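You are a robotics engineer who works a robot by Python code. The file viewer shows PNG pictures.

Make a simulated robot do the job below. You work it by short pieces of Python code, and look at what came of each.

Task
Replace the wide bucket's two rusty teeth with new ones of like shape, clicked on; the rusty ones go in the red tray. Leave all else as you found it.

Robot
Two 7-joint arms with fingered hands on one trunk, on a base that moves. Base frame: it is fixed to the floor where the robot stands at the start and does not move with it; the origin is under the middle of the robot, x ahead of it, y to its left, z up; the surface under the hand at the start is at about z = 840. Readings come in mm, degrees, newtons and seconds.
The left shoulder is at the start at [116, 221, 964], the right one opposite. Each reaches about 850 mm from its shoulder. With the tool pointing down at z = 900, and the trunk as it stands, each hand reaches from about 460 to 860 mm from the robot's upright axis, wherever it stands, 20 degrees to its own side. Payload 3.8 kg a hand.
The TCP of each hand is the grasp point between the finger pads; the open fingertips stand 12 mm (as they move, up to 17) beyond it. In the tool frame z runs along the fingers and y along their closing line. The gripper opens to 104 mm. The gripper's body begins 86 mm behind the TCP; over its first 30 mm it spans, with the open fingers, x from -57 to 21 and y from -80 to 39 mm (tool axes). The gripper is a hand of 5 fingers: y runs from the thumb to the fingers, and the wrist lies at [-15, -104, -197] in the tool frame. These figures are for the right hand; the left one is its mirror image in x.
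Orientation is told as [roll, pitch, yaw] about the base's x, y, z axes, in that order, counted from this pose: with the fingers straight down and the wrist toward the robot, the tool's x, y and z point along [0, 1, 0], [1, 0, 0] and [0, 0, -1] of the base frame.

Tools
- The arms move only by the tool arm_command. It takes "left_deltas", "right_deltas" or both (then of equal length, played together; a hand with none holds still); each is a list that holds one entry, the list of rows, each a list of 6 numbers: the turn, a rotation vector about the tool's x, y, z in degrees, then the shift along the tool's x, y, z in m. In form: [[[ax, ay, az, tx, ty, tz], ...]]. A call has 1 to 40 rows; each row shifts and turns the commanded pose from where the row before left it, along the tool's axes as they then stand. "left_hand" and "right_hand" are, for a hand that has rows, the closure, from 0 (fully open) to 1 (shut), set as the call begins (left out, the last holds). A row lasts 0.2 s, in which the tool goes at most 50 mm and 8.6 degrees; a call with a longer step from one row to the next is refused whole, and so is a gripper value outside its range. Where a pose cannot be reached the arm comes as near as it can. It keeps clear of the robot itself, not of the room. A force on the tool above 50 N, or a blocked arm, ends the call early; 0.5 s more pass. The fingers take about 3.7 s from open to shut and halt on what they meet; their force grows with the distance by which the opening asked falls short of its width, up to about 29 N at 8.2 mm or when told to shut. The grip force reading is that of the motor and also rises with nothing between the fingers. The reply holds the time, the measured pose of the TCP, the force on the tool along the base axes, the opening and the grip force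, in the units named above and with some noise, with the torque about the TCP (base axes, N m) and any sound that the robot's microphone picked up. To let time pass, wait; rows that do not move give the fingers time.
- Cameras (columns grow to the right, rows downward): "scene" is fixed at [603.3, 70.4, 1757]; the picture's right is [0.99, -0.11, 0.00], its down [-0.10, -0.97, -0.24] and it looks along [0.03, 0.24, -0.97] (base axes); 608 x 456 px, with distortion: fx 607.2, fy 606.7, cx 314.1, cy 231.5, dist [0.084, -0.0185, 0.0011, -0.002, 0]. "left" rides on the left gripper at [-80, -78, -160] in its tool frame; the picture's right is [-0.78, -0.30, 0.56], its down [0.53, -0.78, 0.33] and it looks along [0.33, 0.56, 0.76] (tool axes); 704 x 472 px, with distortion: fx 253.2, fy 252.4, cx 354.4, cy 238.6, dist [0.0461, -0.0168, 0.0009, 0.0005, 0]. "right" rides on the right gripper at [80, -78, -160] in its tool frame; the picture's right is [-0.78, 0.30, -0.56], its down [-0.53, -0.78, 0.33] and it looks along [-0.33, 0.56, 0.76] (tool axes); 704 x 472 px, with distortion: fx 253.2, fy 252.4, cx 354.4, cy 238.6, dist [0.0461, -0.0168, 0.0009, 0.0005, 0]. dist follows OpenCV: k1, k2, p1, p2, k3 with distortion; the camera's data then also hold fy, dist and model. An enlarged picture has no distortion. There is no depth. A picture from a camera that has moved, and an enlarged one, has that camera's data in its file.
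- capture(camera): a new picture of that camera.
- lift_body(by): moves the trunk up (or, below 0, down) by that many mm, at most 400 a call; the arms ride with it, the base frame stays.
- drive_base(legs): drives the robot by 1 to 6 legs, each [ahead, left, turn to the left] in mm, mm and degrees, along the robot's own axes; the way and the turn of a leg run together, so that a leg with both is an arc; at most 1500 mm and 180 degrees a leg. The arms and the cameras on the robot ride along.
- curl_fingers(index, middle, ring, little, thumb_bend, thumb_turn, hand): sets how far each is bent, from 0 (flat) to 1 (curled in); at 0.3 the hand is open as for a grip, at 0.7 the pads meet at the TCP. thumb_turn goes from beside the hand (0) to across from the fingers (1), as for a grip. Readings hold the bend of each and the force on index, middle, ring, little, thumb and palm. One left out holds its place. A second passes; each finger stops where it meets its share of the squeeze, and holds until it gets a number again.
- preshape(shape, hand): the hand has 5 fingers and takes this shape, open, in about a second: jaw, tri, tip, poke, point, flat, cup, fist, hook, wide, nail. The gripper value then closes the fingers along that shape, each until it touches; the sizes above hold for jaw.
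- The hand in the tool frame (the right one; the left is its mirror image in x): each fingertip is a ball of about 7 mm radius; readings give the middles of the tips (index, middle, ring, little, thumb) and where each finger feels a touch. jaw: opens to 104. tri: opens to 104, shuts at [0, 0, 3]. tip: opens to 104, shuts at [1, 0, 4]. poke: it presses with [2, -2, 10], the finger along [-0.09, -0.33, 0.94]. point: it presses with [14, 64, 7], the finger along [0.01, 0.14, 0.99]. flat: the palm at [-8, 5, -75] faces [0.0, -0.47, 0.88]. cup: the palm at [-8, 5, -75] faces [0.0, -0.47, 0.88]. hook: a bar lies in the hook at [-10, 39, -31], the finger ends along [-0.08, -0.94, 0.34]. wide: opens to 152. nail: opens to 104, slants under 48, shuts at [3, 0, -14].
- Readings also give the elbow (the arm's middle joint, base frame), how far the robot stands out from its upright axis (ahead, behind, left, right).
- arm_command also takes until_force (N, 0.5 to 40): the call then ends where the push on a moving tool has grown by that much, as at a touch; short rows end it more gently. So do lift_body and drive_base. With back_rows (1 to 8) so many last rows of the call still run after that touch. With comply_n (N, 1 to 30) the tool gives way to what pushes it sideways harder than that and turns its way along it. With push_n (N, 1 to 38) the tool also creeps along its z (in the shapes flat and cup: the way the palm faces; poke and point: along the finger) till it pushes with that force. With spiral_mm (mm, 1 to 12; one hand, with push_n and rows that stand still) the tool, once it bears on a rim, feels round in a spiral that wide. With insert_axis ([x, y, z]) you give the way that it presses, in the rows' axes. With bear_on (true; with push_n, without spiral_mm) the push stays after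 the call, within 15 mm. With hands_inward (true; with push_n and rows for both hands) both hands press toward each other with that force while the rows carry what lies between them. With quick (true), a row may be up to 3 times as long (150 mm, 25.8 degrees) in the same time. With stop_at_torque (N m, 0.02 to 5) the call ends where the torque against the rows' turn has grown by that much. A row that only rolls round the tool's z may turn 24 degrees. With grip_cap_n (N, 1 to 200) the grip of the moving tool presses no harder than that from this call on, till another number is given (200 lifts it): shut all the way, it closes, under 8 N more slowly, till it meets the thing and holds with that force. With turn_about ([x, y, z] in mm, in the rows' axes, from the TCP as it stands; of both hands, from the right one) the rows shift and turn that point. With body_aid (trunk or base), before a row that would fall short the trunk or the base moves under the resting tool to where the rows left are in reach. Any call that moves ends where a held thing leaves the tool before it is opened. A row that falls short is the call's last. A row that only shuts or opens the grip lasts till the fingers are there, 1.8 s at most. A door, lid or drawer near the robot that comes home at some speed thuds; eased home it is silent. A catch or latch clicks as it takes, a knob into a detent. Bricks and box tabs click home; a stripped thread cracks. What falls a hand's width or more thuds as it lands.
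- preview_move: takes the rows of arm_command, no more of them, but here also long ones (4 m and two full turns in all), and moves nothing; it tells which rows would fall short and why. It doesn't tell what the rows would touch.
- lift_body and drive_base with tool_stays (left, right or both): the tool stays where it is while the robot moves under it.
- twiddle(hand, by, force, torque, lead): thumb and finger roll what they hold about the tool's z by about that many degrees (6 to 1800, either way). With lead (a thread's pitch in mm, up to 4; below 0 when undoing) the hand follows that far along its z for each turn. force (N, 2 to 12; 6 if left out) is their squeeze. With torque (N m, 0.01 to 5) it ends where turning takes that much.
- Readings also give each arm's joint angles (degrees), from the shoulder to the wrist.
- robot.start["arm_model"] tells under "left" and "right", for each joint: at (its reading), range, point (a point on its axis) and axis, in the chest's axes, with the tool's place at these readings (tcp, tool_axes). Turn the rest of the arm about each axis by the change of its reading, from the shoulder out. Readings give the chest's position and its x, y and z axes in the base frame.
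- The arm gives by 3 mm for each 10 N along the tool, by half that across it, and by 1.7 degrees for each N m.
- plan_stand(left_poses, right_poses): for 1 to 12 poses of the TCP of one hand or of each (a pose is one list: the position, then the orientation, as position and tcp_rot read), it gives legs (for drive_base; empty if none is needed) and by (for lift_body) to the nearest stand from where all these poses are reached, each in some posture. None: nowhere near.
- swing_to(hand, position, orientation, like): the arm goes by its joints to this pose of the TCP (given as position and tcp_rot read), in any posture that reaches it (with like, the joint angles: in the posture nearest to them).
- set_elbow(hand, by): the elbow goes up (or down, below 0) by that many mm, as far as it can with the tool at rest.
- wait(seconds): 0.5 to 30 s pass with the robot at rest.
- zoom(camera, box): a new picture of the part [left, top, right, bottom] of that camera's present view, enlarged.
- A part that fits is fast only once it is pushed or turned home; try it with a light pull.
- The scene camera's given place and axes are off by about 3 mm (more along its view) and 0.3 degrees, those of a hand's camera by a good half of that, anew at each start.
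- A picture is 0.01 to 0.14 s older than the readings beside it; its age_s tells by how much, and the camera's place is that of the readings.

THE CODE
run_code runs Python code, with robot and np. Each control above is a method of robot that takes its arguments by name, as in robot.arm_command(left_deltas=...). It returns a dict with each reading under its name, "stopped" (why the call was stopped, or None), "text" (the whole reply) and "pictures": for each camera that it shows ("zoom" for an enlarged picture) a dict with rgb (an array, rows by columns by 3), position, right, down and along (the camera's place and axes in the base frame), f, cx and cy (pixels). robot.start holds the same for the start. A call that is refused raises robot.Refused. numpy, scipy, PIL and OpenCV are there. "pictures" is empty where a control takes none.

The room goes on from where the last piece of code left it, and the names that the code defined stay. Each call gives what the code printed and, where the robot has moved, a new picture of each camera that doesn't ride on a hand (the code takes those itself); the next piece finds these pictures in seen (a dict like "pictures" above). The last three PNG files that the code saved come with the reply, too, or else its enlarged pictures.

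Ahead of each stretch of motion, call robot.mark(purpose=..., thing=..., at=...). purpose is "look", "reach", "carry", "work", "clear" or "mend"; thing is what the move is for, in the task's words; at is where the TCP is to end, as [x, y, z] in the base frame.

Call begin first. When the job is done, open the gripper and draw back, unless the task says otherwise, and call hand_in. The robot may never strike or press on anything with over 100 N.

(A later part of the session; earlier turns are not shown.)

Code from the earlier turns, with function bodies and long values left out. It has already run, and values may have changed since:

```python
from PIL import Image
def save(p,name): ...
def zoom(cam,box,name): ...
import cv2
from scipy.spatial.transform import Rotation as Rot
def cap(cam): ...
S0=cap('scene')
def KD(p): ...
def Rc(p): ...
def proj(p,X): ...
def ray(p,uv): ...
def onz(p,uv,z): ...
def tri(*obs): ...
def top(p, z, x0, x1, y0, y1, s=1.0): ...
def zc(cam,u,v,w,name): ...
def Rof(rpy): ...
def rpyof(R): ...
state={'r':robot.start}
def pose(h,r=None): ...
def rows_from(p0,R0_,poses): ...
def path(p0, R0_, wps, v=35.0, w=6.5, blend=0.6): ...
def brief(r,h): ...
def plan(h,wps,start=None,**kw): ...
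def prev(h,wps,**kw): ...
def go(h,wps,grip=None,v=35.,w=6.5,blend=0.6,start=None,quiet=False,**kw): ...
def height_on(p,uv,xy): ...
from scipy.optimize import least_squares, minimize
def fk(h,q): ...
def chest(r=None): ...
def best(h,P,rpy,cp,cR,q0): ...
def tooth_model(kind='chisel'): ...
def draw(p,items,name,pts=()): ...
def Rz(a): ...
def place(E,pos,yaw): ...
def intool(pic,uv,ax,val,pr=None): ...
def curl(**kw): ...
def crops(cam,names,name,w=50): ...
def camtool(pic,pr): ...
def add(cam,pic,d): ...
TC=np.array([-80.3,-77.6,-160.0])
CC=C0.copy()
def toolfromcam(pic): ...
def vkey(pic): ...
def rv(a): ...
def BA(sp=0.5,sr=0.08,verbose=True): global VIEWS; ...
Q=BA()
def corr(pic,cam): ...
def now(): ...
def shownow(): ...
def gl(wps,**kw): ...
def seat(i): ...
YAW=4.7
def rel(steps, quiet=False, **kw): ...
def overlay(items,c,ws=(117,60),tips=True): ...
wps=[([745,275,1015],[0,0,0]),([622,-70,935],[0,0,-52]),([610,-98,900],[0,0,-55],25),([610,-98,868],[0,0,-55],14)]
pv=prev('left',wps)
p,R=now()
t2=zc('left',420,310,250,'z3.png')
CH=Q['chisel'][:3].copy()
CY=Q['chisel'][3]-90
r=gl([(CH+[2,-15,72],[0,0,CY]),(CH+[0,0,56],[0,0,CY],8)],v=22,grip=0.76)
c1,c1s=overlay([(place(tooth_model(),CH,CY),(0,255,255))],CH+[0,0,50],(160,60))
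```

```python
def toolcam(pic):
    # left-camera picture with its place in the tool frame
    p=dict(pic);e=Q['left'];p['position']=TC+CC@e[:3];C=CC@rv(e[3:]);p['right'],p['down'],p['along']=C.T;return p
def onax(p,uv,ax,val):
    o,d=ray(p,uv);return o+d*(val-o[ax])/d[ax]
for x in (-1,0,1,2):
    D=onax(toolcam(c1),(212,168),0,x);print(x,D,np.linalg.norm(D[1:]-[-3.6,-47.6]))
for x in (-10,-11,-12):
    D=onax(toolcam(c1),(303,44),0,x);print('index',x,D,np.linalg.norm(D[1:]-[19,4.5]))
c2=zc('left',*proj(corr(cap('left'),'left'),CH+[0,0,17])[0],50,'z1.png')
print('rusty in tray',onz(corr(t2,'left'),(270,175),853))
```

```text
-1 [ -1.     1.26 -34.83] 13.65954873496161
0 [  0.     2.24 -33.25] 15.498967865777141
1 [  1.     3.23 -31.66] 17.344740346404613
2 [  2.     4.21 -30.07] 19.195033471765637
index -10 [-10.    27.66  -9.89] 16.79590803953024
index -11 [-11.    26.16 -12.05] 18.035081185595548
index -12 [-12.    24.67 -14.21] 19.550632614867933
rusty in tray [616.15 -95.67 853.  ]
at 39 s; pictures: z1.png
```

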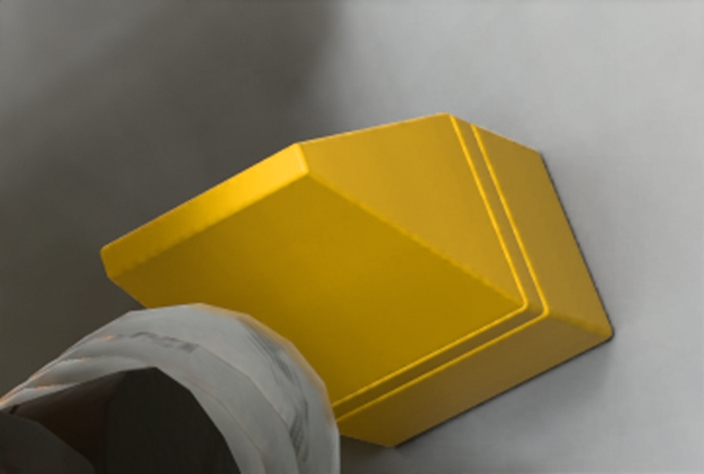

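```python
# model points given in tool-like axes: x wide, y thin, z DOWN, origin at bottom middle
def fitpose(obs,x0,sig,pxs=1.5,ref=np.eye(3),extra=None,show=True):
    def res(x):
        R=rv(x[3:])@ref
        a=[((proj(pic,np.array(M)@R.T+x[:3])-np.array(U))/pxs).ravel() for pic,M,U in obs]
        return np.concatenate(a+[(x-x0)/sig]+([extra(x[:3],R)] if extra else []))
    s=least_squares(res,np.array(x0,float));sd=np.sqrt(np.diag(np.linalg.inv(s.jac.T@s.jac)))
    n=sum(2*len(o[1]) for o in obs)
    if show:print('fit',s.x,'+-',sd,'res',(s.fun[:n]*pxs).round(1).tolist())
    return s.x
W_,T_,H_,TW=8.4,6.4,33.7,6.85
M=[(-TW,1,-H_),(-TW,-1,-H_),(TW,1,-H_),(TW,-1,-H_),(-W_,T_,-12),(-W_,-T_,-12),(-W_,T_,0),(-W_,-T_,0),(W_,-T_,0)]
U=[(297,143),(309,173),(100,250),(110,279),(450,113),(529,304),(541,154),(614,335),(393,447)]
p,R=now()
x=fitpose([(toolcam(c2),M,U)],[0,0,54,0,0,0],[10,10,10,5,5,5])
up=np.degrees(Rot.from_matrix(R.T@Rof([0,0,rpyof(R)[2]])).as_rotvec());print(up)
x=fitpose([(toolcam(c2),M,U)],[0,0,54.5,*up],[10,10,.5,.2,.2,5])
print(p+R@x[:3],rpyof(R@rv(x[3:])))
```

```text
fit [ 1.64 -2.51 55.15  0.4  -0.06  0.99] +- [0.24 0.22 0.65 0.15 0.16 0.23] res [-2.6, -1.4, -2.6, 0.5, 1.5, -1.9, 2.1, 0.8, 3.9, 2.4, 2.3, 2.6, -3.8, -3.8, 0.1, -0.3, -1.0, 1.0]
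[ 0.3   0.17 -0.  ]
fit [ 1.48 -2.66 54.67  0.32  0.05  0.98] +- [0.15 0.14 0.38 0.11 0.11 0.22] res [-2.2, -1.6, -2.1, 0.4, 1.2, -1.9, 1.9, 1.0, 3.9, 2.1, 2.7, 2.7, -4.1, -4.0, 0.2, -0.1, -1.6, 1.4]
[566.15 108.02 839.88] [ -0.12   0.02 -37.04]
at 39 s; pictures: none, as the robot has not moved
```

```python
def toolmove(t,a,fr,**kw):
    # go to the pose (t mm, a deg rotvec) given in the present tool frame; fr: (fraction for z, fraction for the rest) per row
    poses=[(np.array([t[0]*g,t[1]*g,t[2]*f]),rv(np.array(a)*g)) for f,g in fr]
    rows=rows_from(np.zeros(3),np.eye(3),poses)
    r=robot.arm_command(left_deltas=[rows],**kw);state['r']=r;brief(r,'left');shownow();return r
FR=[(.08,.3),(.25,.7),(.5,1),(.72,1),(.87,1),(.96,1),(1,1)]
r=toolmove([1.65,-2.15,41.6],[-2.7,0.05,1.0],FR)
c3=zc('left',358,283,90,'z1.png')
def tm(kind): return tooth_model(kind)*[1,1,-1]
draw(toolcam(c3),[(tm('chisel')@rv([3,0,0]).T+[-.15,-1.1,13],(0,255,255))],'z2.png')
```

```text
t 40.4 stopped None
  left position [565.8, 109.5, 855.8]
  left tcp_rot [0.3, -2.8, -37.2]
  left contact_force [0.3, 1.1, -0.9]
  left moment [0.0, -0.01, -0.01]
  left grip_width 24.3
  left grip_force 0.1
  left finger forces [0.0, 0.0, 0.0, 0.0, 0.0, 0.0]
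  left fingertips [[0.2, 19.0, 4.5], [8.3, -3.6, -47.6], [25.6, -7.0, -54.7], [36.1, -8.2, -61.4], [-0.5, -20.0, 3.1]]
  left joint angles [108.1, 65.8, -69.4, 133.8, 79.6, -69.4, 33.1]
  left elbow [341.9, 475.4, 965.1]
  left joints allow a turn about the tool's z of [200.0, -160.0]
  robot x, y, heading [82.1, 0.8, -0.2]
  chest position [161.2, -0.6, 979.5]
  cam-pose [565.66 109.05 854.87] [  0.18  -2.69 -37.16]  fk [566.36 109.21 854.81]
at 40 s; pictures: scene, z1.png, z2.png
```

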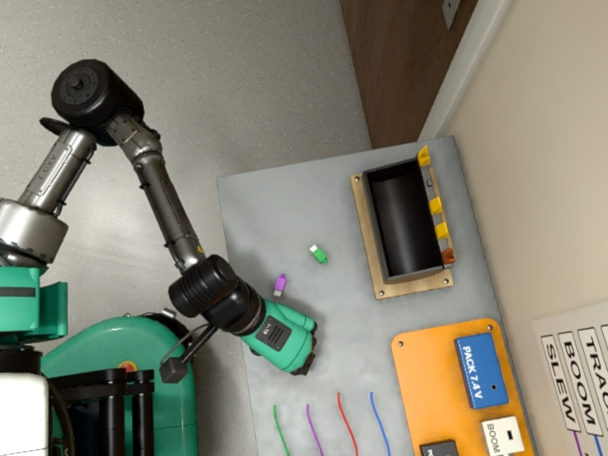

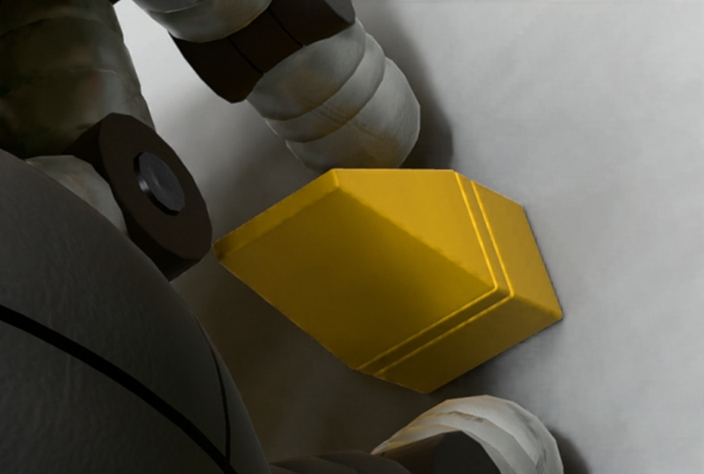

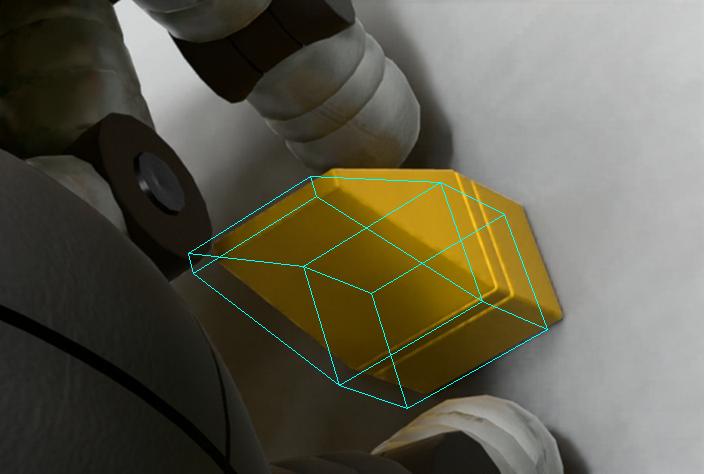

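```python
def cm(d,names):
    W,T,H,TW,S,tt=d
    o=[]
    for n in names:
        sx=1 if n[1]=='+' else -1; sy=1 if n[2]=='+' else -1
        o.append({'t':(sx*TW,sy*tt,-H),'s':(sx*W,sy*T,-S),'b':(sx*W,sy*T,0)}[n[0]])
    return np.array(o)
o2={'t-+':(297,143),'t--':(309,173),'t++':(100,250),'t+-':(110,279),'s-+':(450,113),'s--':(529,304),'b-+':(541,154),'b--':(614,335),'b+-':(393,447)}
o3={'t-+':(332,168),'t--':(338,187),'t++':(213,244),'t+-':(219,263),'s-+':(455,169),'s--':(498,288),'s+-':(356,370),'b-+':(523,206),'b--':(564,318),'b+-':(425,394)}
def res(x):
    d=x[:6];a=[]
    for i,(pic,o) in enumerate(((c2,o2),(c3,o3))):
        y=x[6+6*i:12+6*i];a.append((proj(toolcam(pic),cm(d,o)@rv(y[3:]).T+y[:3])-np.array(list(o.values()))).ravel())
    return np.concatenate(a+[[(x[0]-8.4)/.05,(x[1]-6.4)/.05,(x[2]-33.8)/.2,(x[9]-.3)/.2,(x[10]-.17)/.2,(x[15]-2.7)/.2,(x[16]+.2)/.2]])
s=least_squares(res,[8.4,6.4,33.8,6.85,12,1,1.5,-2.6,54.7,0,0,1,0,0,14,3,0,0]);print(s.x.reshape(3,6),s.fun.round(1))
DIM=s.x[:6]
```

```text
[[ 8.42  6.35 33.89  6.93 12.81  0.94]
 [ 1.49 -2.65 54.95  0.32  0.03  1.22]
 [-1.69 -0.25 14.81  2.63 -0.19  0.3 ]] [ 0.  -0.6 -0.7 -0.4  0.8 -0.5  0.8  0.5  1.   1.4 -1.6  1.1 -1.2 -2.4  1.7  0.2 -0.8  0.7  1.   0.4  0.8 -0.2 -0.3 -0.3 -1.4 -0.9  0.3  2.6 -1.
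 -0.2 -1.1 -0.  -0.8 -0.9  0.5 -1.   2.1  0.4  0.4 -1.1  0.5  0.1 -0.7 -0.4  0.1]
at 40 s; pictures: none, as the robot has not moved
```

```python
r=toolmove([-1.55,0.7,2.3],[0,0,0],[(1,1)])
c4=zc('left',358,283,90,'z1.png')
draw(toolcam(c4),[(tm('chisel')@rv([2.7,0,0]).T+[-.15,-1.0,12.5],(0,255,255))],'z2.png')
```

```text
t 40.8 stopped None
  left position [567.7, 107.0, 853.6]
  left tcp_rot [0.4, -2.8, -37.3]
  left contact_force [0.1, 0.6, 2.1]
  left moment [0.03, 0.04, -0.01]
  left grip_width 24.6
  left grip_force 0.1
  left finger forces [0.0, 0.0, 0.1, 0.0, 2.6, 0.0]
  left fingertips [[0.2, 19.0, 4.5], [8.3, -3.6, -47.6], [25.6, -7.0, -54.7], [36.1, -8.2, -61.4], [-0.3, -21.3, 2.6]]
  left joint angles [107.9, 65.4, -69.6, 133.8, 79.1, -69.4, 33.4]
  left elbow [345.0, 476.9, 964.2]
  left_touch [None, None, None, None, [-3.2, -24.3, 12.8]]
  left joints allow a turn about the tool's z of [200.0, -160.0]
  robot x, y, heading [82.1, 0.9, -0.2]
  chest position [161.0, -0.5, 979.6]
  cam-pose [565.22 107.7  852.2 ] [  0.15  -2.74 -37.16]  fk [566.28 107.38 852.93]
at 41 s; pictures: scene, z1.png, z2.png
```

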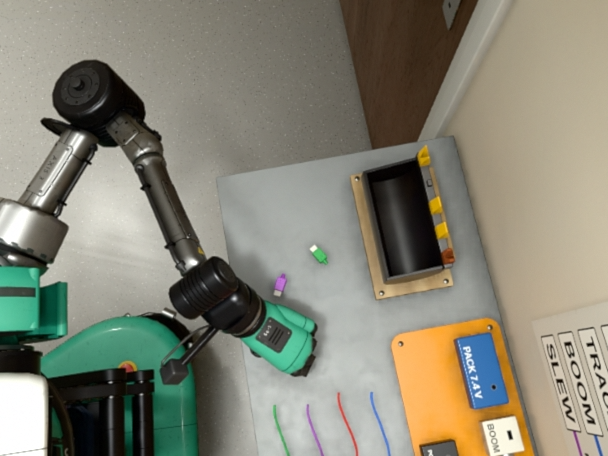

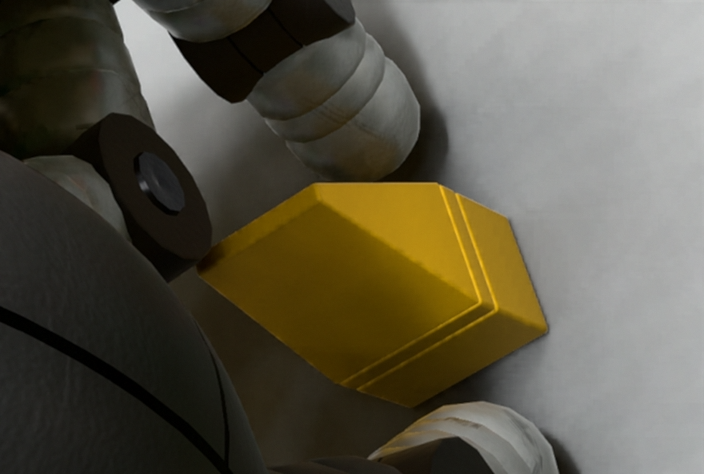

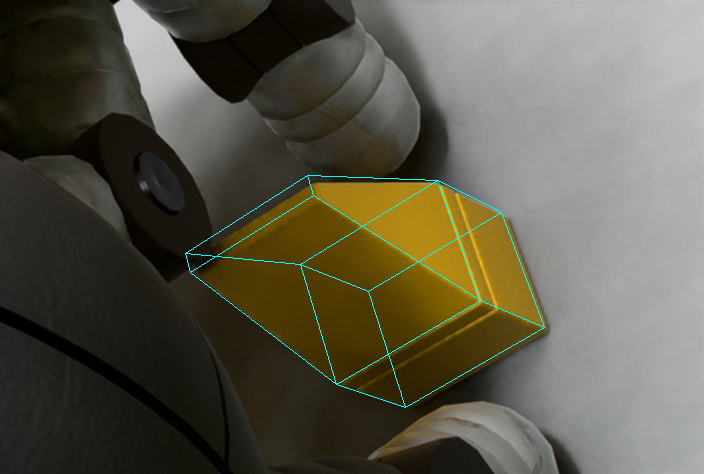

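```python
r=rel([[0,0,0.8]]+[[0,0,0]]*5,left_hand=1.0,grip_cap_n=10)
c5=zc('left',358,283,90,'z1.png')
```

```text
t 43.2 stopped None
  left position [568.0, 106.9, 853.2]
  left tcp_rot [0.3, -2.8, -37.2]
  left contact_force [-0.1, -0.5, 0.6]
  left moment [0.02, 0.0, 0.01]
  left grip_width 8.6
  left grip_force 10.2
  left finger forces [9.9, 0.0, 0.1, 0.0, 10.3, 0.0]
  left fingertips [[-1.5, 9.9, 3.9], [9.2, -1.8, -58.0], [25.2, -5.7, -65.5], [36.5, -6.1, -69.8], [0.5, -12.3, 3.2]]
  left joint angles [107.9, 65.4, -69.6, 133.8, 79.1, -69.4, 33.4]
  left elbow [345.0, 476.9, 964.2]
  left_mean force [-0.14, 0.14, 0.35]
  left_touch [[-1.8, 6.4, 4.2], None, None, None, [0.3, -7.7, 3.3]]
  right_mean force [-0.08, 0.13, 0.06]
  left joints allow a turn about the tool's z of [200.0, -160.0]
  robot x, y, heading [82.1, 0.8, -0.2]
  chest position [161.2, -0.6, 979.5]
  cam-pose [565.53 107.55 851.83] [  0.11  -2.73 -37.15]  fk [566.45 107.27 852.66]
at 43 s; pictures: scene, z1.png
```

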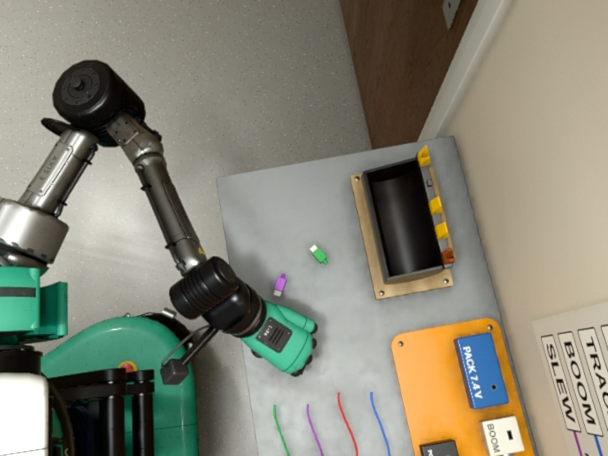

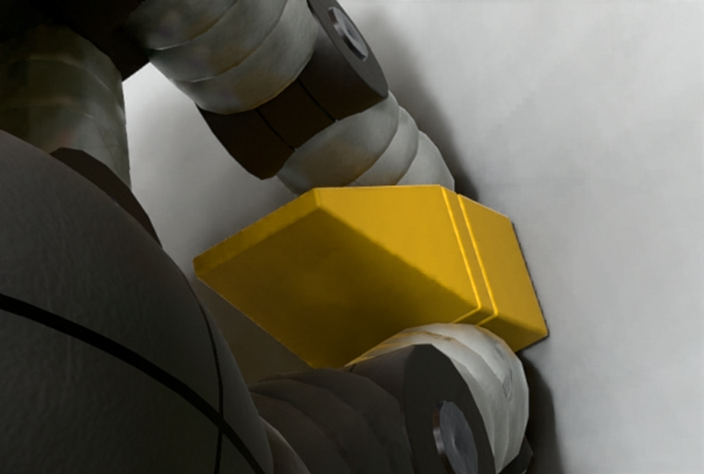

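```python
p,R=now()
tgt=seat(2)+Rz(YAW)@[0.5,0.3,39]
wps=[(p+[0,0,25],R,12),([765,302,1012],[0,-2.7,0],32),(tgt+[0,0,20],[0,-2.7,YAW-2],20),(tgt,[0,-2.7,YAW-2],10)]
pv=prev('left',wps)
if 'every row' in pv['text']:
    robot.mark(purpose='carry',thing='new chisel tooth to the bucket',at=(seat(2)+[0,0,14]).tolist())
    r=gl(wps)
    p,R=now()
    d1=zc('left',358,283,90,'z3.png')
    d1w,d1s=overlay([],seat(2)+[0,-22,25],(190,70),tips=False)
```

```text
18 rows: every row is in reach
left fingertips at the last pose, as now bent (base frame): [[800.0, 318.0, 980.0], [785.0, 328.0, 1041.0], [781.0, 344.0, 1048.0], [779.0, 356.0, 1053.0], [778.0, 318.0, 980.0]]
t 47.2 stopped None
  left position [792.3, 317.2, 985.8]
  left tcp_rot [-0.1, -3.1, 2.7]
  left contact_force [-0.2, 0.3, -0.4]
  left moment [0.01, 0.01, 0.01]
  left grip_width 8.5
  left grip_force 9.8
  left finger forces [9.4, 0.1, 0.0, 0.1, 9.5, 0.0]
  left fingertips [[-1.5, 9.9, 3.9], [9.0, -1.7, -58.8], [25.2, -5.7, -65.5], [36.8, -4.8, -71.7], [0.5, -12.3, 3.2]]
  left joint angles [124.9, 49.0, -72.0, 73.0, 72.5, -82.5, 24.5]
  left elbow [401.0, 422.2, 1015.2]
  left_touch [[-1.0, 6.1, 4.4], None, None, None, [-0.3, -7.3, 3.1]]
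  left joints allow a turn about the tool's z of [60.0, -90.0]
  robot x, y, heading [82.1, 0.8, -0.2]
  chest position [162.4, -0.3, 977.2]
  cam-pose [792.04 317.39 985.57] [-0.18 -3.09  2.78]  fk [792.12 317.03 984.95]
at 47 s; pictures: scene, z3.png, z1.png, z2.png
```

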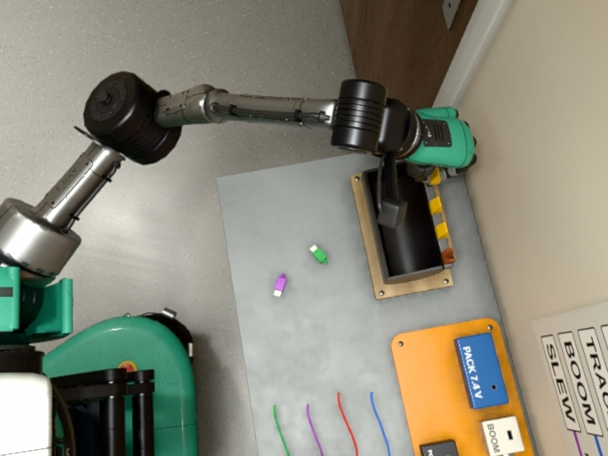

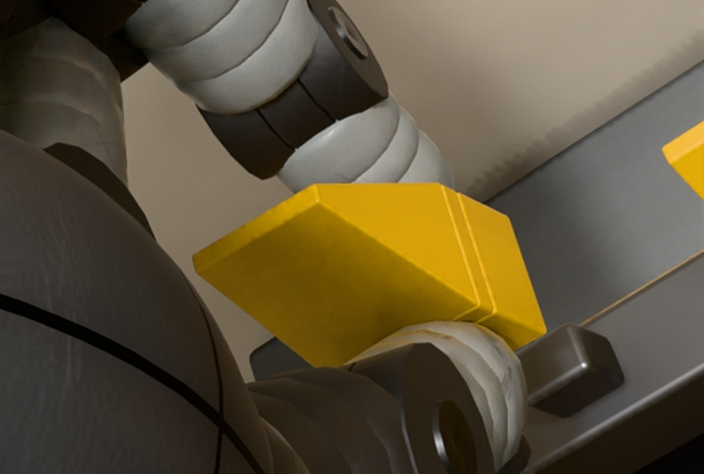

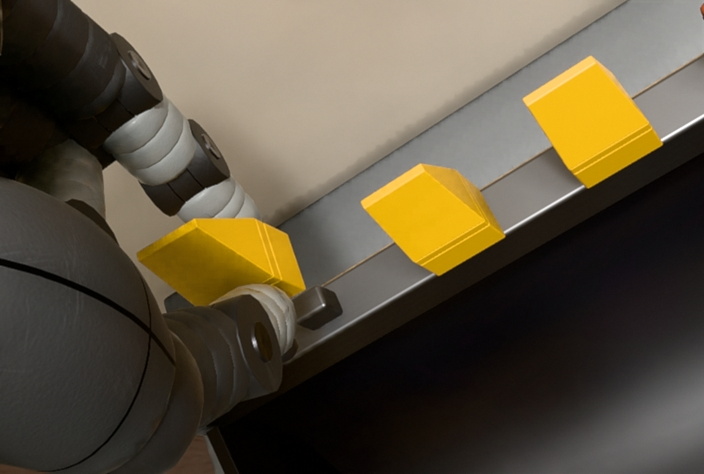

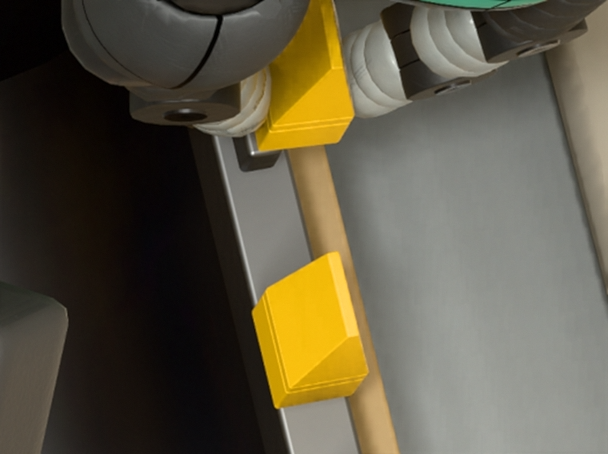

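```python
from scipy.spatial import ConvexHull
from scipy.ndimage import map_coordinates
def parts(kind):
    W,T,H,TW,S,tt=DIM
    base=[(sx*W,sy*T,z) for sx in(-1,1) for sy in(-1,1) for z in(0,-S)]
    if kind=='chisel': return [np.array(base+[(sx*TW,sy*tt,-H) for sx in(-1,1) for sy in(-1,1)])]
    return [np.array(base)]+[np.array([(sx*a,sy*T,-S) for a in(0,W) for sy in(-1,1)]+[(sx*(8.5+a),sy*tt,-H) for a in(-tt,tt) for sy in(-1,1)]) for sx in(-1,1)]
def ymask(pic):
    if 'Y' not in pic:
        a=cv2.GaussianBlur(np.asarray(pic['rgb']).astype(np.float32),(0,0),0.7)
        pic['Y']=(a[...,1]-a[...,2]);pic['S']=((a[...,1]-a[...,2])/(a[...,1]+12)>0.58)&(a[...,1]>0.55*a[...,0])
    return pic['Y'],pic['S']
def edge_pairs(pic,prts,T,R,rng):
    Y,S=ymask(pic);out=[];H,W=Y.shape
    uvs=[proj(pic,P@R.T+T) for P in prts];hs=[ConvexHull(u) for u in uvs]
    ss=np.arange(-rng-3,rng+3.01,0.25)
    for k,(P,uv,h) in enumerate(zip(prts,uvs,hs)):
        for (i,j),eq in zip(h.simplices,h.equations):
            n=eq[:2];L=np.linalg.norm(uv[i]-uv[j])
            for f in np.linspace(.15,.85,max(int(L/7),2)):
                u=uv[i]*(1-f)+uv[j]*f
                if not(rng+4<u[0]<W-rng-4 and rng+4<u[1]<H-rng-4):continue
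                if any((g.equations[:,:2]@(u+n*3)+g.equations[:,2]).max()<2 for m,g in enumerate(hs) if m!=k):continue
                q=u+ss[:,None]*n
                s=map_coordinates(S.astype(np.float32),q[:,::-1].T,order=0)>.5
                t=np.where(s[:-1]&~s[1:])[0];t=t[(t>11)&(t<len(ss)-13)]
                if len(t)==0:continue
                t=t[np.argmin(np.abs(ss[t]))]
                y=map_coordinates(Y,q[:,::-1].T,order=1);g=np.maximum(-np.gradient(y)[t-11:t+12],0)**2
                if g.sum()<1e-6:continue
                off=(ss[t-11:t+12]*g).sum()/g.sum()
                out.append((P[i]*(1-f)+P[j]*f,u+off*n,n))
    return [np.array(a) for a in zip(*out)] if out else None
def edgefit(items,x0,sig,rngs=(25,12,6,4,3),show=True,prior=None):
    # items: (picture with its place in the fit frame, parts, offset in the object frame)
    x0=np.array(x0,float);x=x0.copy();pr=x0 if prior is None else np.array(prior,float)
    for rng in rngs:
        prs=[(pic,edge_pairs(pic,[P+off for P in prts],x[:3],rv(x[3:]),rng)) for pic,prts,off in items];prs=[a for a in prs if a[1] is not None]
        def res(x):
            return np.concatenate([((proj(pic,M@rv(x[3:]).T+x[:3])-U)*N).sum(1) for pic,(M,U,N) in prs])
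        for it in range(4):
            w=1/np.sqrt(1+(res(x)/(rng/(2 if it==0 else 4)))**2)
            s=least_squares(lambda x:np.r_[res(x)*w/2,(x-pr)/sig],x);x=s.x
    e=res(x)
    if show:print('edgefit',x,'+-',np.sqrt(np.diag(np.linalg.inv(s.jac.T@s.jac))),'n',len(e),'mad',np.median(np.abs(e)).round(2),'mean',e.mean().round(2))
    return x
def hulledges(prts,x,off=0):
    E=[]
    for P in prts:
        h=ConvexHull(P)
        for a,(s,nb) in enumerate(zip(h.simplices,h.neighbors)):
            for k in range(3):
                if h.equations[a,:3]@h.equations[nb[k],:3]<.9999:E.append(P[np.delete(s,k)])
    return (np.array(E)+off)@rv(x[3:]).T+x[:3]
def rowfit(i,others=(3,4),name='z1.png',w=90):
    # pose of seat i in the tool frame from the yellow chisels
    p,R=now();x0=np.r_[R.T@(seat(i)-p),np.degrees(Rot.from_matrix(R.T@Rof([0,0,YAW])).as_rotvec())]
    full=corr(cap('left'),'left');items=[]
    for j in others:
        z=toolcam(zc('left',*proj(full,seat(j)+[0,0,16])[0],w,name));items.append((z,parts('chisel'),np.array([(i-j)*36.,0,0])))
    print('seat by readings',x0)
    x=edgefit(items,x0,[2,2,2,.25,.25,.4])
    ims=[]
    for z,pr,off in items:
        draw(z,[(hulledges(pr,x,off),(0,255,255))],name);ims.append(np.array(Image.open(name)))
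    Image.fromarray(np.hstack(ims)).save(name)
    return x
xs=rowfit(2)
o={'t-+':(314,183),'t--':(319,202),'t++':(192,255),'t+-':(197,274),'s-+':(441,182),'s--':(480,305),'b-+':(508,217),'b--':(547,332)}
xh=fitpose([(toolcam(d1),cm(DIM,o),list(o.values()))],[0,-1,14,2.7,0,-3],[3,3,1,5,5,5])
xh=edgefit([(toolcam(d1),parts('chisel'),0)],xh,[3,3,.5,5,5,5],rngs=(5,3),prior=[0,-1,13.8,2.7,0,-3])
draw(toolcam(d1),[(hulledges(parts('chisel'),xh),(0,255,255))],'z2.png')
```

```text
seat by readings [ 0.47 -3.11 39.64  3.09  0.23 -1.92]
edgefit [ 0.52 -3.8  40.31  2.96  0.09 -1.89] +- [0.05 0.11 0.23 0.13 0.11 0.09] n 162 mad 0.22 mean 0.03
fit [-0.35 -1.12 13.13  2.44 -0.25  1.96] +- [0.27 0.29 0.64 0.29 0.3  0.46] res [0.2, 0.3, 0.4, 0.2, 0.4, -0.2, -0.2, -0.3, -0.6, 1.9, -1.1, -1.4, 0.4, -0.3, 0.6, -0.2]
edgefit [-0.17 -0.98 13.48  2.57 -0.33  1.67] +- [0.16 0.2  0.42 0.23 0.29 0.48] n 96 mad 0.2 mean -0.17
at 47 s; pictures: z1.png, z2.png
```

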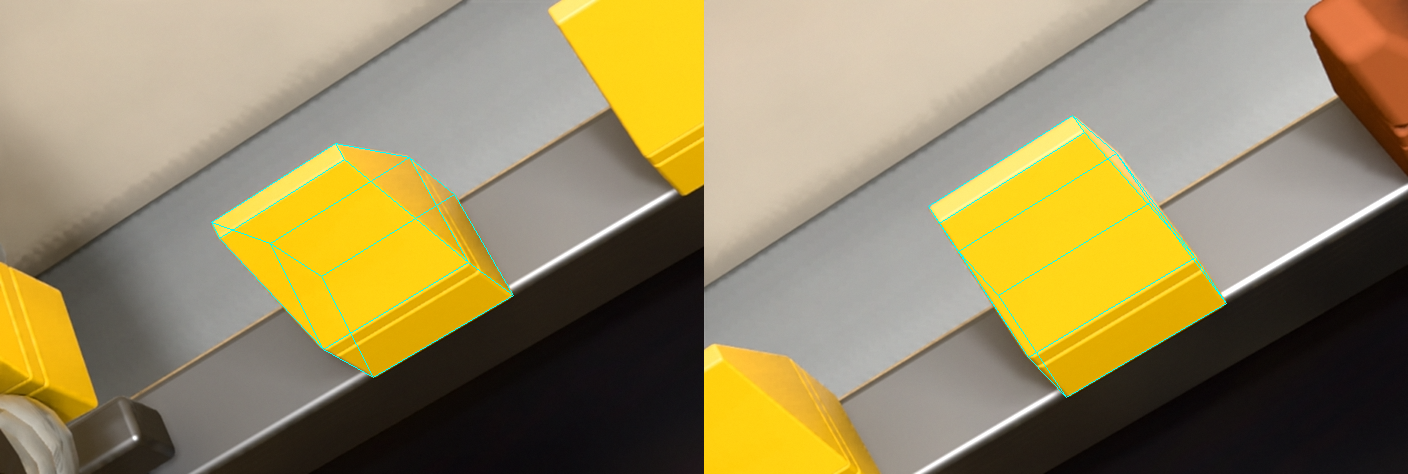

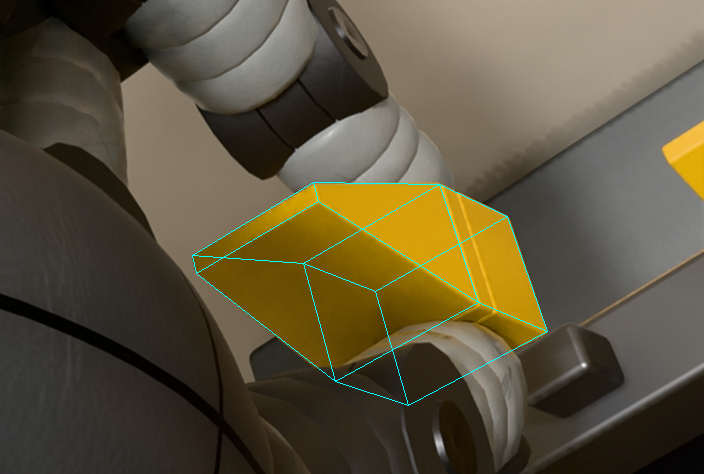

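```python
def relpose(xs,xh):
    Rs=rv(xs[3:]);return np.r_[Rs.T@(xh[:3]-xs[:3]),np.degrees(Rot.from_matrix(Rs.T@rv(xh[3:])).as_rotvec())]
def seatframe(pic,i):
    p=corr(pic,'scene');R=Rof([0,0,YAW]);p['position']=R.T@(p['position']-seat(i))
    for k in('right','down','along'):p[k]=R.T@p[k]
    return p
def scenecheck(pic,i,j,rp,kind):
    sp=seatframe(pic,i);off=np.array([(i-j)*36.,0,0])
    a=edgefit([(sp,parts('chisel'),0)],np.r_[off,0,0,0],[2,2,.01,.01,.01,.01],rngs=(10,5,3),show=False)
    d=a[:3]-off
    b=edgefit([(sp,parts(kind),0)],rp+np.r_[d,0,0,0],[2,2,.01,.3,.3,1],rngs=(10,5,3),show=False)
    draw(sp,[(hulledges(parts('chisel'),a),(0,255,255)),(hulledges(parts(kind),b),(0,255,255))],'z3.png')
    print('hand cam',rp,' scene',b-np.r_[d,0,0,0],' ref shift',d)
rp=relpose(xs,xh);scenecheck(d1s,2,3,rp,'chisel')
```

```text
hand cam [ -0.72   1.4  -26.93  -0.39  -0.33   3.57]  scene [ -0.9    1.02 -26.93  -0.4   -0.34   3.42]  ref shift [-0.05 -0.43 -0.  ]
at 47 s; pictures: z3.png
```

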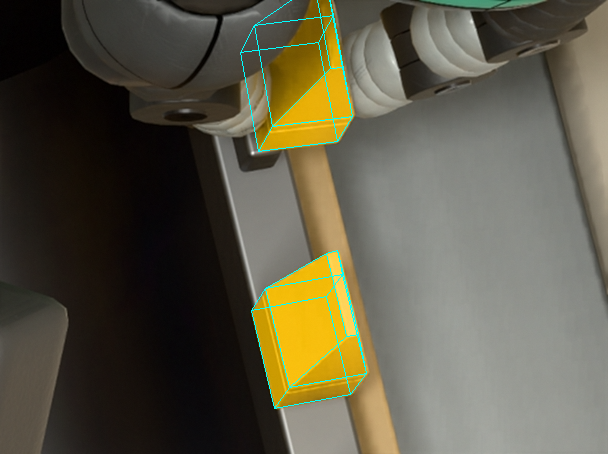

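```python
def aim(xs,xh,hgt,dxy=(0,0)):
    Rs=rv(xs[3:]);Rn=Rs@rv(xh[3:]).T
    t=xs[:3]+Rs@[dxy[0],dxy[1],-hgt]-Rn@xh[:3]
    return t,np.degrees(Rot.from_matrix(Rn).as_rotvec())
def measure(i,kind,xh0,j):
    xs=rowfit(i)
    d=zc('left',358,283,90,'z2.png')
    xh=edgefit([(toolcam(d),parts(kind),0)],xh0,[3,3,.5,5,5,5],rngs=(12,6,3))
    draw(toolcam(d),[(hulledges(parts(kind),xh),(0,255,255))],'z2.png')
    s=zc('scene',*proj(corr(S0,'scene'),(seat(i)+seat(j))/2+[0,0,22])[0],70,'z3.png')
    rp=relpose(xs,xh);scenecheck(s,i,j,rp,kind)
    return xs,xh,rp
t,a=aim(xs,xh,10.5,(0.1,0.2));print(t,a)
r=toolmove(t,a,[(.15,.4),(.5,.85),(.8,1),(.95,1),(1,1),(1,1)])
xs,xh,rp=measure(2,'chisel',xh,3)
```

```text
[ 0.73 -1.99 16.35] [ 0.4   0.5  -3.54]
t 48.4 stopped None
  left position [791.7, 319.6, 969.3]
  left tcp_rot [0.1, -2.5, 5.8]
  left contact_force [-0.3, -0.1, -0.6]
  left moment [-0.01, 0.01, -0.01]
  left grip_width 8.5
  left grip_force 10.1
  left finger forces [9.4, 0.0, 0.1, 0.0, 9.4, 0.0]
  left fingertips [[-1.5, 9.9, 3.9], [9.0, -1.7, -58.8], [25.2, -5.7, -65.5], [36.8, -4.8, -71.7], [0.5, -12.3, 3.2]]
  left joint angles [123.5, 49.8, -72.7, 75.2, 70.5, -82.5, 28.9]
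  left elbow [405.6, 428.7, 1012.2]
  left_touch [[-0.4, 6.4, 4.8], None, None, None, [-0.1, -7.1, 3.3]]
  left joints allow a turn about the tool's z of [70.0, -90.0]
  robot x, y, heading [82.1, 0.8, -0.2]
  chest position [162.3, -0.3, 977.2]
  cam-pose [792.17 317.68 968.37] [-0.07 -2.52  5.9 ]  fk [791.42 318.06 968.85]
seat by readings [ 0.14 -2.1  22.48  2.52  0.04  1.2 ]
edgefit [-0.5  -2.21 24.09  2.44 -0.07  1.29] +- [0.05 0.1  0.19 0.11 0.1  0.08] n 183 mad 0.24 mean 0.0
edgefit [-0.3  -1.15 13.18  2.57 -0.26  1.6 ] +- [0.16 0.2  0.41 0.23 0.29 0.48] n 96 mad 0.19 mean -0.13
hand cam [  0.2    0.58 -10.95   0.12  -0.18   0.31]  scene [ -0.08   0.4  -10.95   0.13  -0.19   0.36]  ref shift [-0.01 -0.35 -0.  ]
at 48 s; pictures: scene, z1.png, z2.png, z3.png
```

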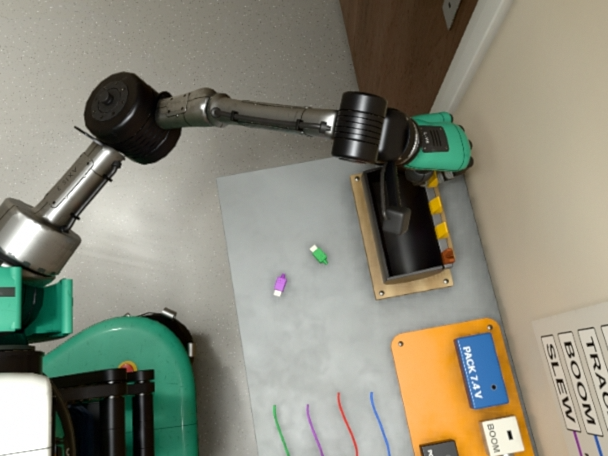

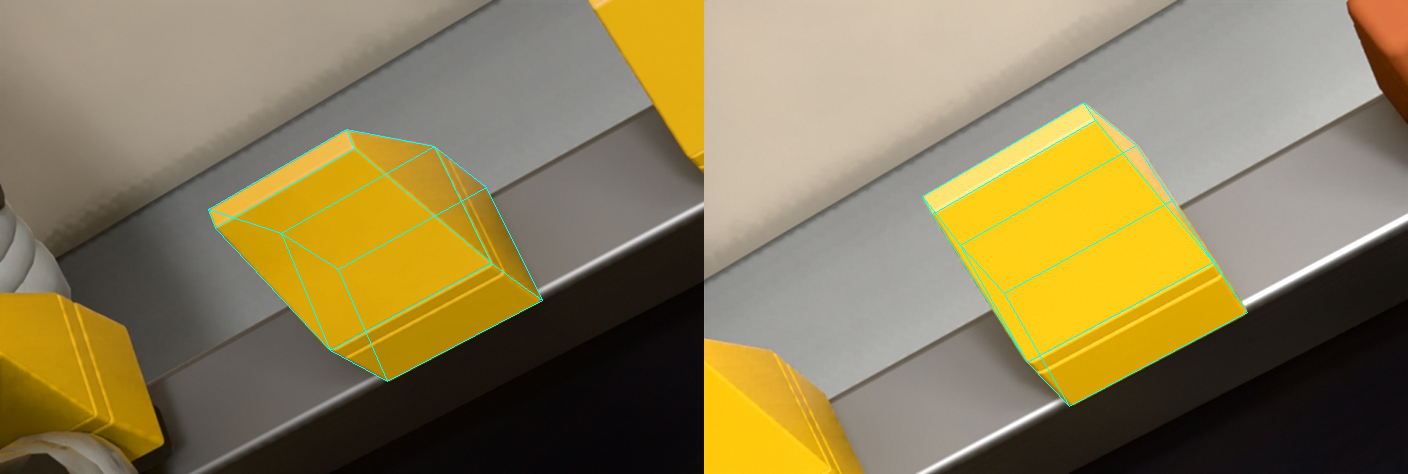

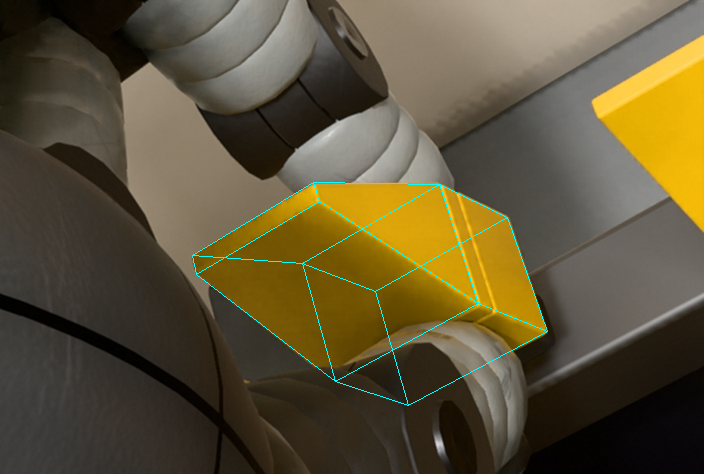

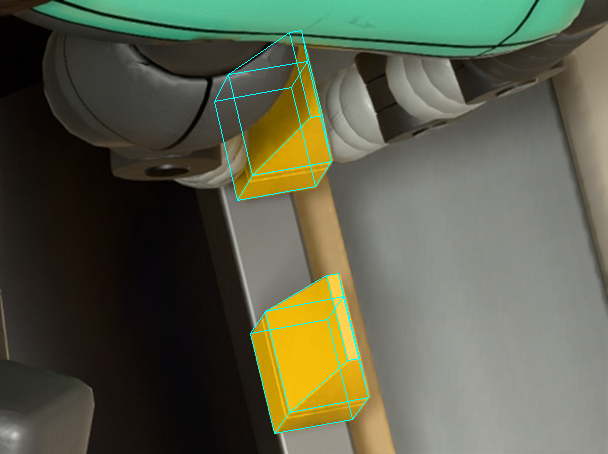

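```python
robot.mark(purpose='work',thing='new chisel tooth onto its peg',at=(seat(2)+[0,0,13]).tolist())
r=rel([[-0.45,-0.05,-1]]+[[0,0,-1]]*10,until_force=3)
xs,xh,rp=measure(2,'chisel',xh,3)
```

```text
t 50.6 stopped stopped in row 8 (left hand): the force on the tool changed by as much as was asked; the commanded pose now lies on the row's line, as far along as the tool got
  left position [791.6, 319.5, 963.8]
  left tcp_rot [0.1, -2.5, 5.8]
  left contact_force [1.4, 0.2, -0.1]
  left moment [-0.01, -0.05, 0.0]
  left grip_width 8.5
  left grip_force 10.2
  left finger forces [9.9, 0.1, 0.0, 0.0, 9.0, 0.0]
  left fingertips [[-0.5, 12.0, 4.2], [9.0, -1.7, -58.8], [25.2, -5.7, -65.5], [36.8, -4.8, -71.7], [0.5, -12.3, 3.2]]
  left joint angles [122.8, 50.4, -72.6, 76.2, 70.3, -82.1, 29.3]
  left elbow [401.8, 431.3, 1008.5]
  left_touch [[-0.6, 6.0, 3.8], None, None, None, [0.0, -6.5, 2.9]]
  left joints allow a turn about the tool's z of [70.0, -90.0]
  robot x, y, heading [82.1, 0.8, -0.2]
  chest position [162.5, -0.2, 977.2]
  stopped in row 8 (left hand) the force on the tool changed by as much as was asked; the commanded pose now lies on the row's line, as far along as the tool got
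  cam-pose [789.58 317.72 963.38] [-0.11 -2.5   5.87]  fk [790.74 318.18 963.44]
seat by readings [-0.15  0.7  17.61  2.5   0.08  1.16]
edgefit [-0.64 -1.26 18.37  2.45 -0.03  1.33] +- [0.05 0.1  0.19 0.11 0.1  0.08] n 192 mad 0.26 mean 0.0
edgefit [-0.43 -0.91 13.01  2.17 -0.52  1.12] +- [0.17 0.23 0.42 0.25 0.3  0.47] n 92 mad 0.15 mean -0.07
hand cam [ 0.22  0.12 -5.37 -0.29 -0.49 -0.19]  scene [ 0.03 -0.07 -5.37 -0.25 -0.5  -0.07]  ref shift [-0.01 -0.32 -0.  ]
at 51 s; pictures: scene, z1.png, z2.png, z3.png
```

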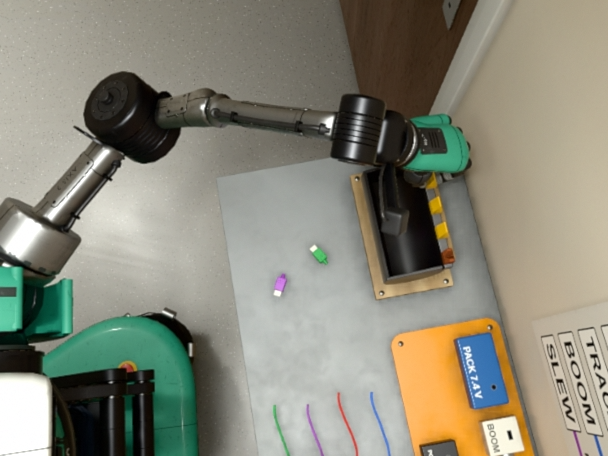

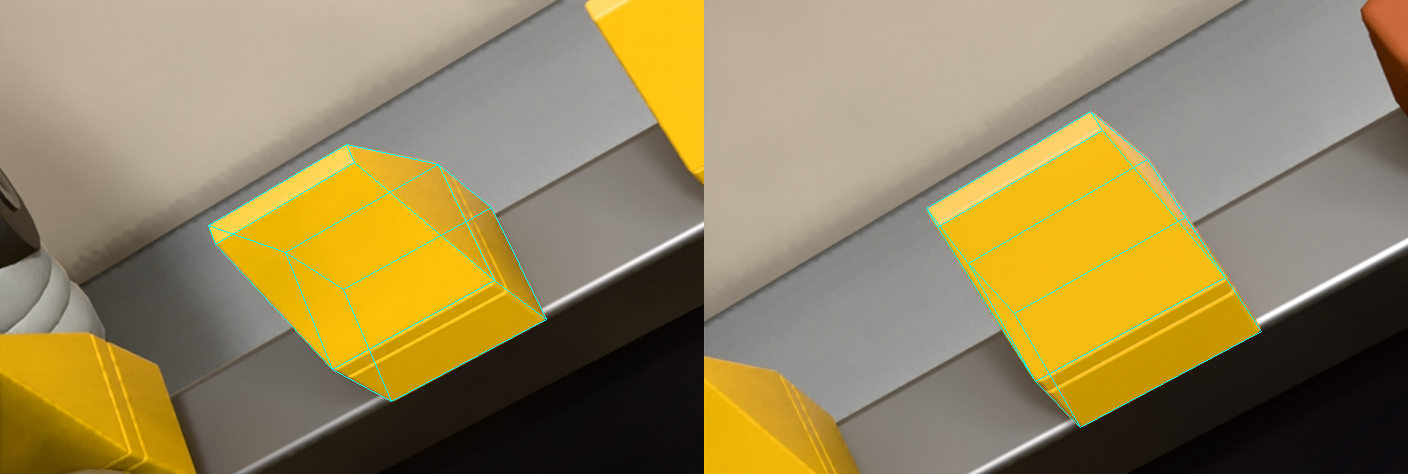

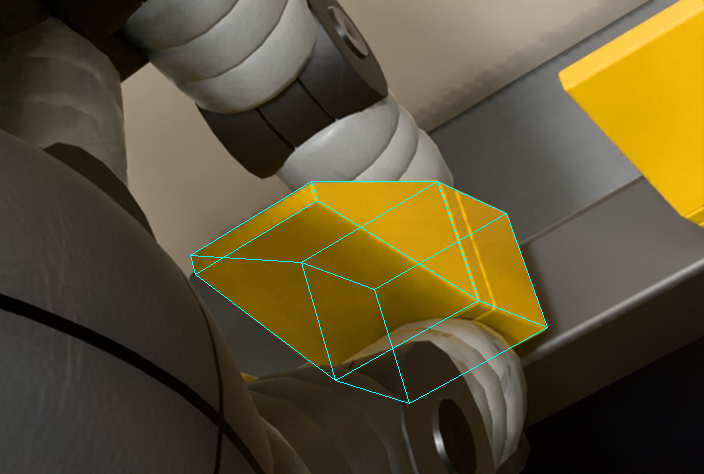

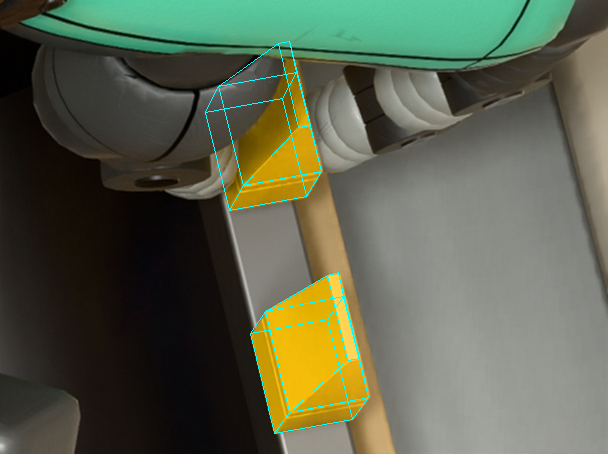

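```python
r=rel([[0.4,0,-1]]+[[0,0,-1]]*9,until_force=12,grip_cap_n=14)
xs,xh,rp=measure(2,'chisel',xh,3)
```

```text
t 53.4 stopped stopped in row 10 (left hand): the force on the tool changed by as much as was asked; the commanded pose now lies on the row's line, as far along as the tool got
  left position [791.0, 321.4, 962.2]
  left tcp_rot [0.1, -2.4, 6.3]
  left contact_force [1.5, 3.2, 2.7]
  left moment [0.04, -0.01, 0.04]
  left grip_width 8.0
  left grip_force 13.8
  left finger forces [15.4, 0.1, 0.1, 0.0, 13.4, 0.0]
  left fingertips [[-5.6, 9.7, 5.0], [9.0, -1.7, -58.8], [25.1, -4.2, -64.9], [36.8, -4.8, -71.7], [-3.3, -10.9, 2.5]]
  left joint angles [122.5, 50.4, -72.3, 76.1, 69.8, -82.5, 29.6]
  left elbow [400.0, 427.0, 1010.3]
  left_touch [[-5.9, 6.2, 3.9], None, None, None, [-3.9, -5.8, 2.9]]
  left joints allow a turn about the tool's z of [70.0, -90.0]
  robot x, y, heading [82.1, 0.8, -0.2]
  chest position [162.2, 0.1, 977.1]
  stopped in row 10 (left hand) the force on the tool changed by as much as was asked; the commanded pose now lies on the row's line, as far along as the tool got
  cam-pose [790.71 320.02 962.1 ] [ 0.07 -2.41  6.44]  fk [790.25 320.91 961.89]
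seat by readings [-2.38 -0.6  16.27  2.41 -0.1   1.74]
edgefit [-2.58 -1.01 16.82  2.26 -0.19  1.82] +- [0.05 0.09 0.18 0.11 0.1  0.08] n 193 mad 0.23 mean 0.02
edgefit [-0.15 -0.31 13.    3.18  2.33  7.1 ] +- [1.16 1.94 0.5  3.17 4.11 2.46] n 17 mad 0.26 mean 0.01
hand cam [ 2.44  0.47 -3.85  0.97  2.61  5.23]  scene [ 2.47  0.13 -3.85  0.97  2.6   4.87]  ref shift [-0.01 -0.33 -0.  ]
at 53 s; pictures: scene, z1.png, z2.png, z3.png
```

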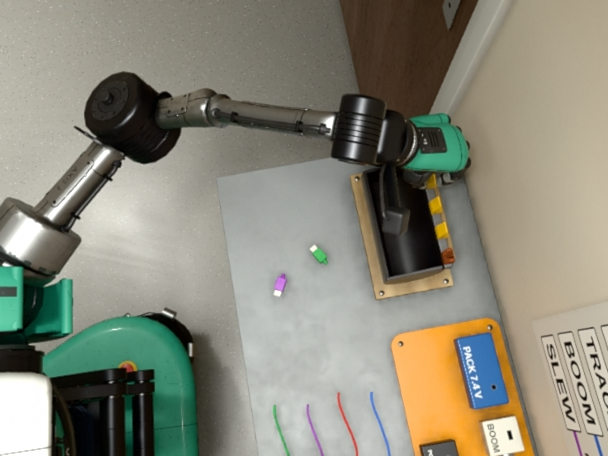

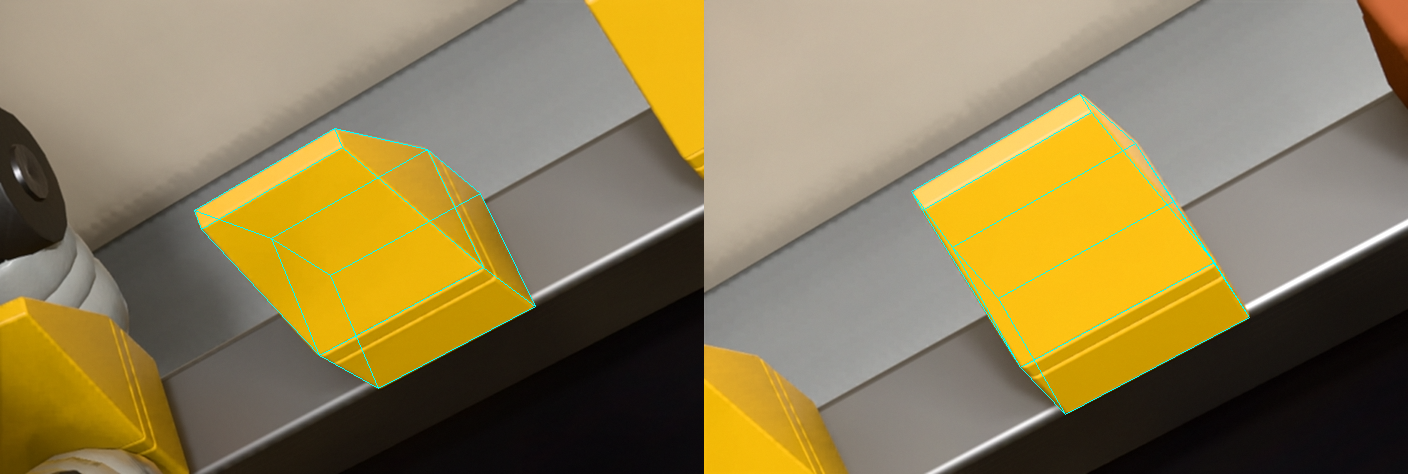

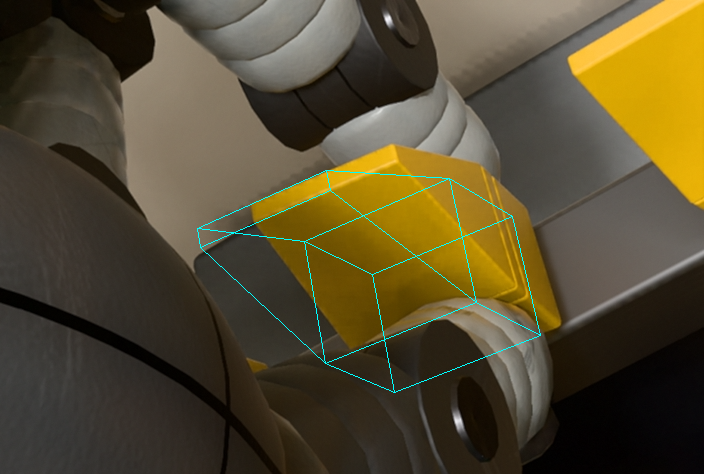

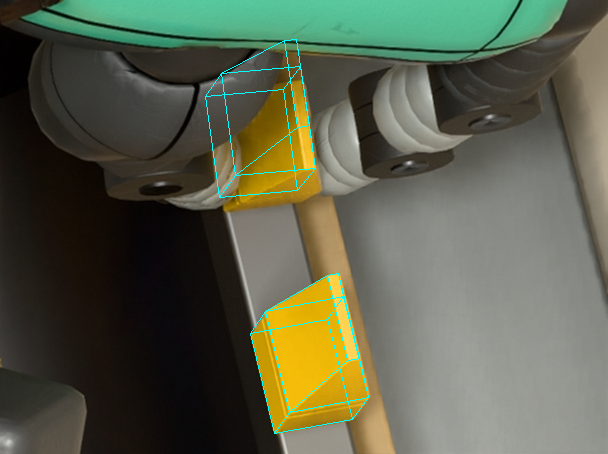

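```python
e1=zc('left',364,283,70,'z1.png')
e1s=zc('scene',*proj(corr(S0,'scene'),seat(2)+[0,-3,18])[0],36,'z2.png')
d=zc('left',358,283,90,'z3.png')
o={'t-+':(393,144),'t--':(397,161),'t++':(251,206),'t+-':(255,224),'s-+':(480,165),'s--':(518,293),'b-+':(524,205),'b--':(561,326)}
xh=fitpose([(toolcam(d),cm(DIM,o),list(o.values()))],[-2,-1,12,2.7,10,1],[3,3,2,5,20,5])
xh=edgefit([(toolcam(e1),parts('chisel'),0)],xh,[3,3,2,5,5,5],rngs=(6,4,3))
draw(toolcam(e1),[(hulledges(parts('chisel'),xh),(0,255,255)),(hulledges([np.array([(a*4.25,b*2.8,c) for a in(-1,1) for b in(-1,1) for c in(0,-8)])],xs),(255,0,255))],'z3.png')
print(relpose(xs,xh))
```

```text
fit [-2.62 -1.28 10.71  1.58 10.71  4.15] +- [0.33 0.37 0.82 0.27 0.26 0.45] res [0.6, 0.2, 2.0, 2.7, -1.5, -1.1, -1.1, 0.5, -0.2, -0.1, -1.1, -5.2, 0.8, 3.0, 0.6, -0.1]
edgefit [-2.5  -1.1  11.33  1.97 10.46  4.13] +- [0.21 0.32 0.54 0.29 0.24 0.43] n 101 mad 0.15 mean 0.06
[ 0.05 -0.31 -5.49 -0.11 10.69  2.1 ]
at 53 s; pictures: z1.png, z2.png, z3.png
```

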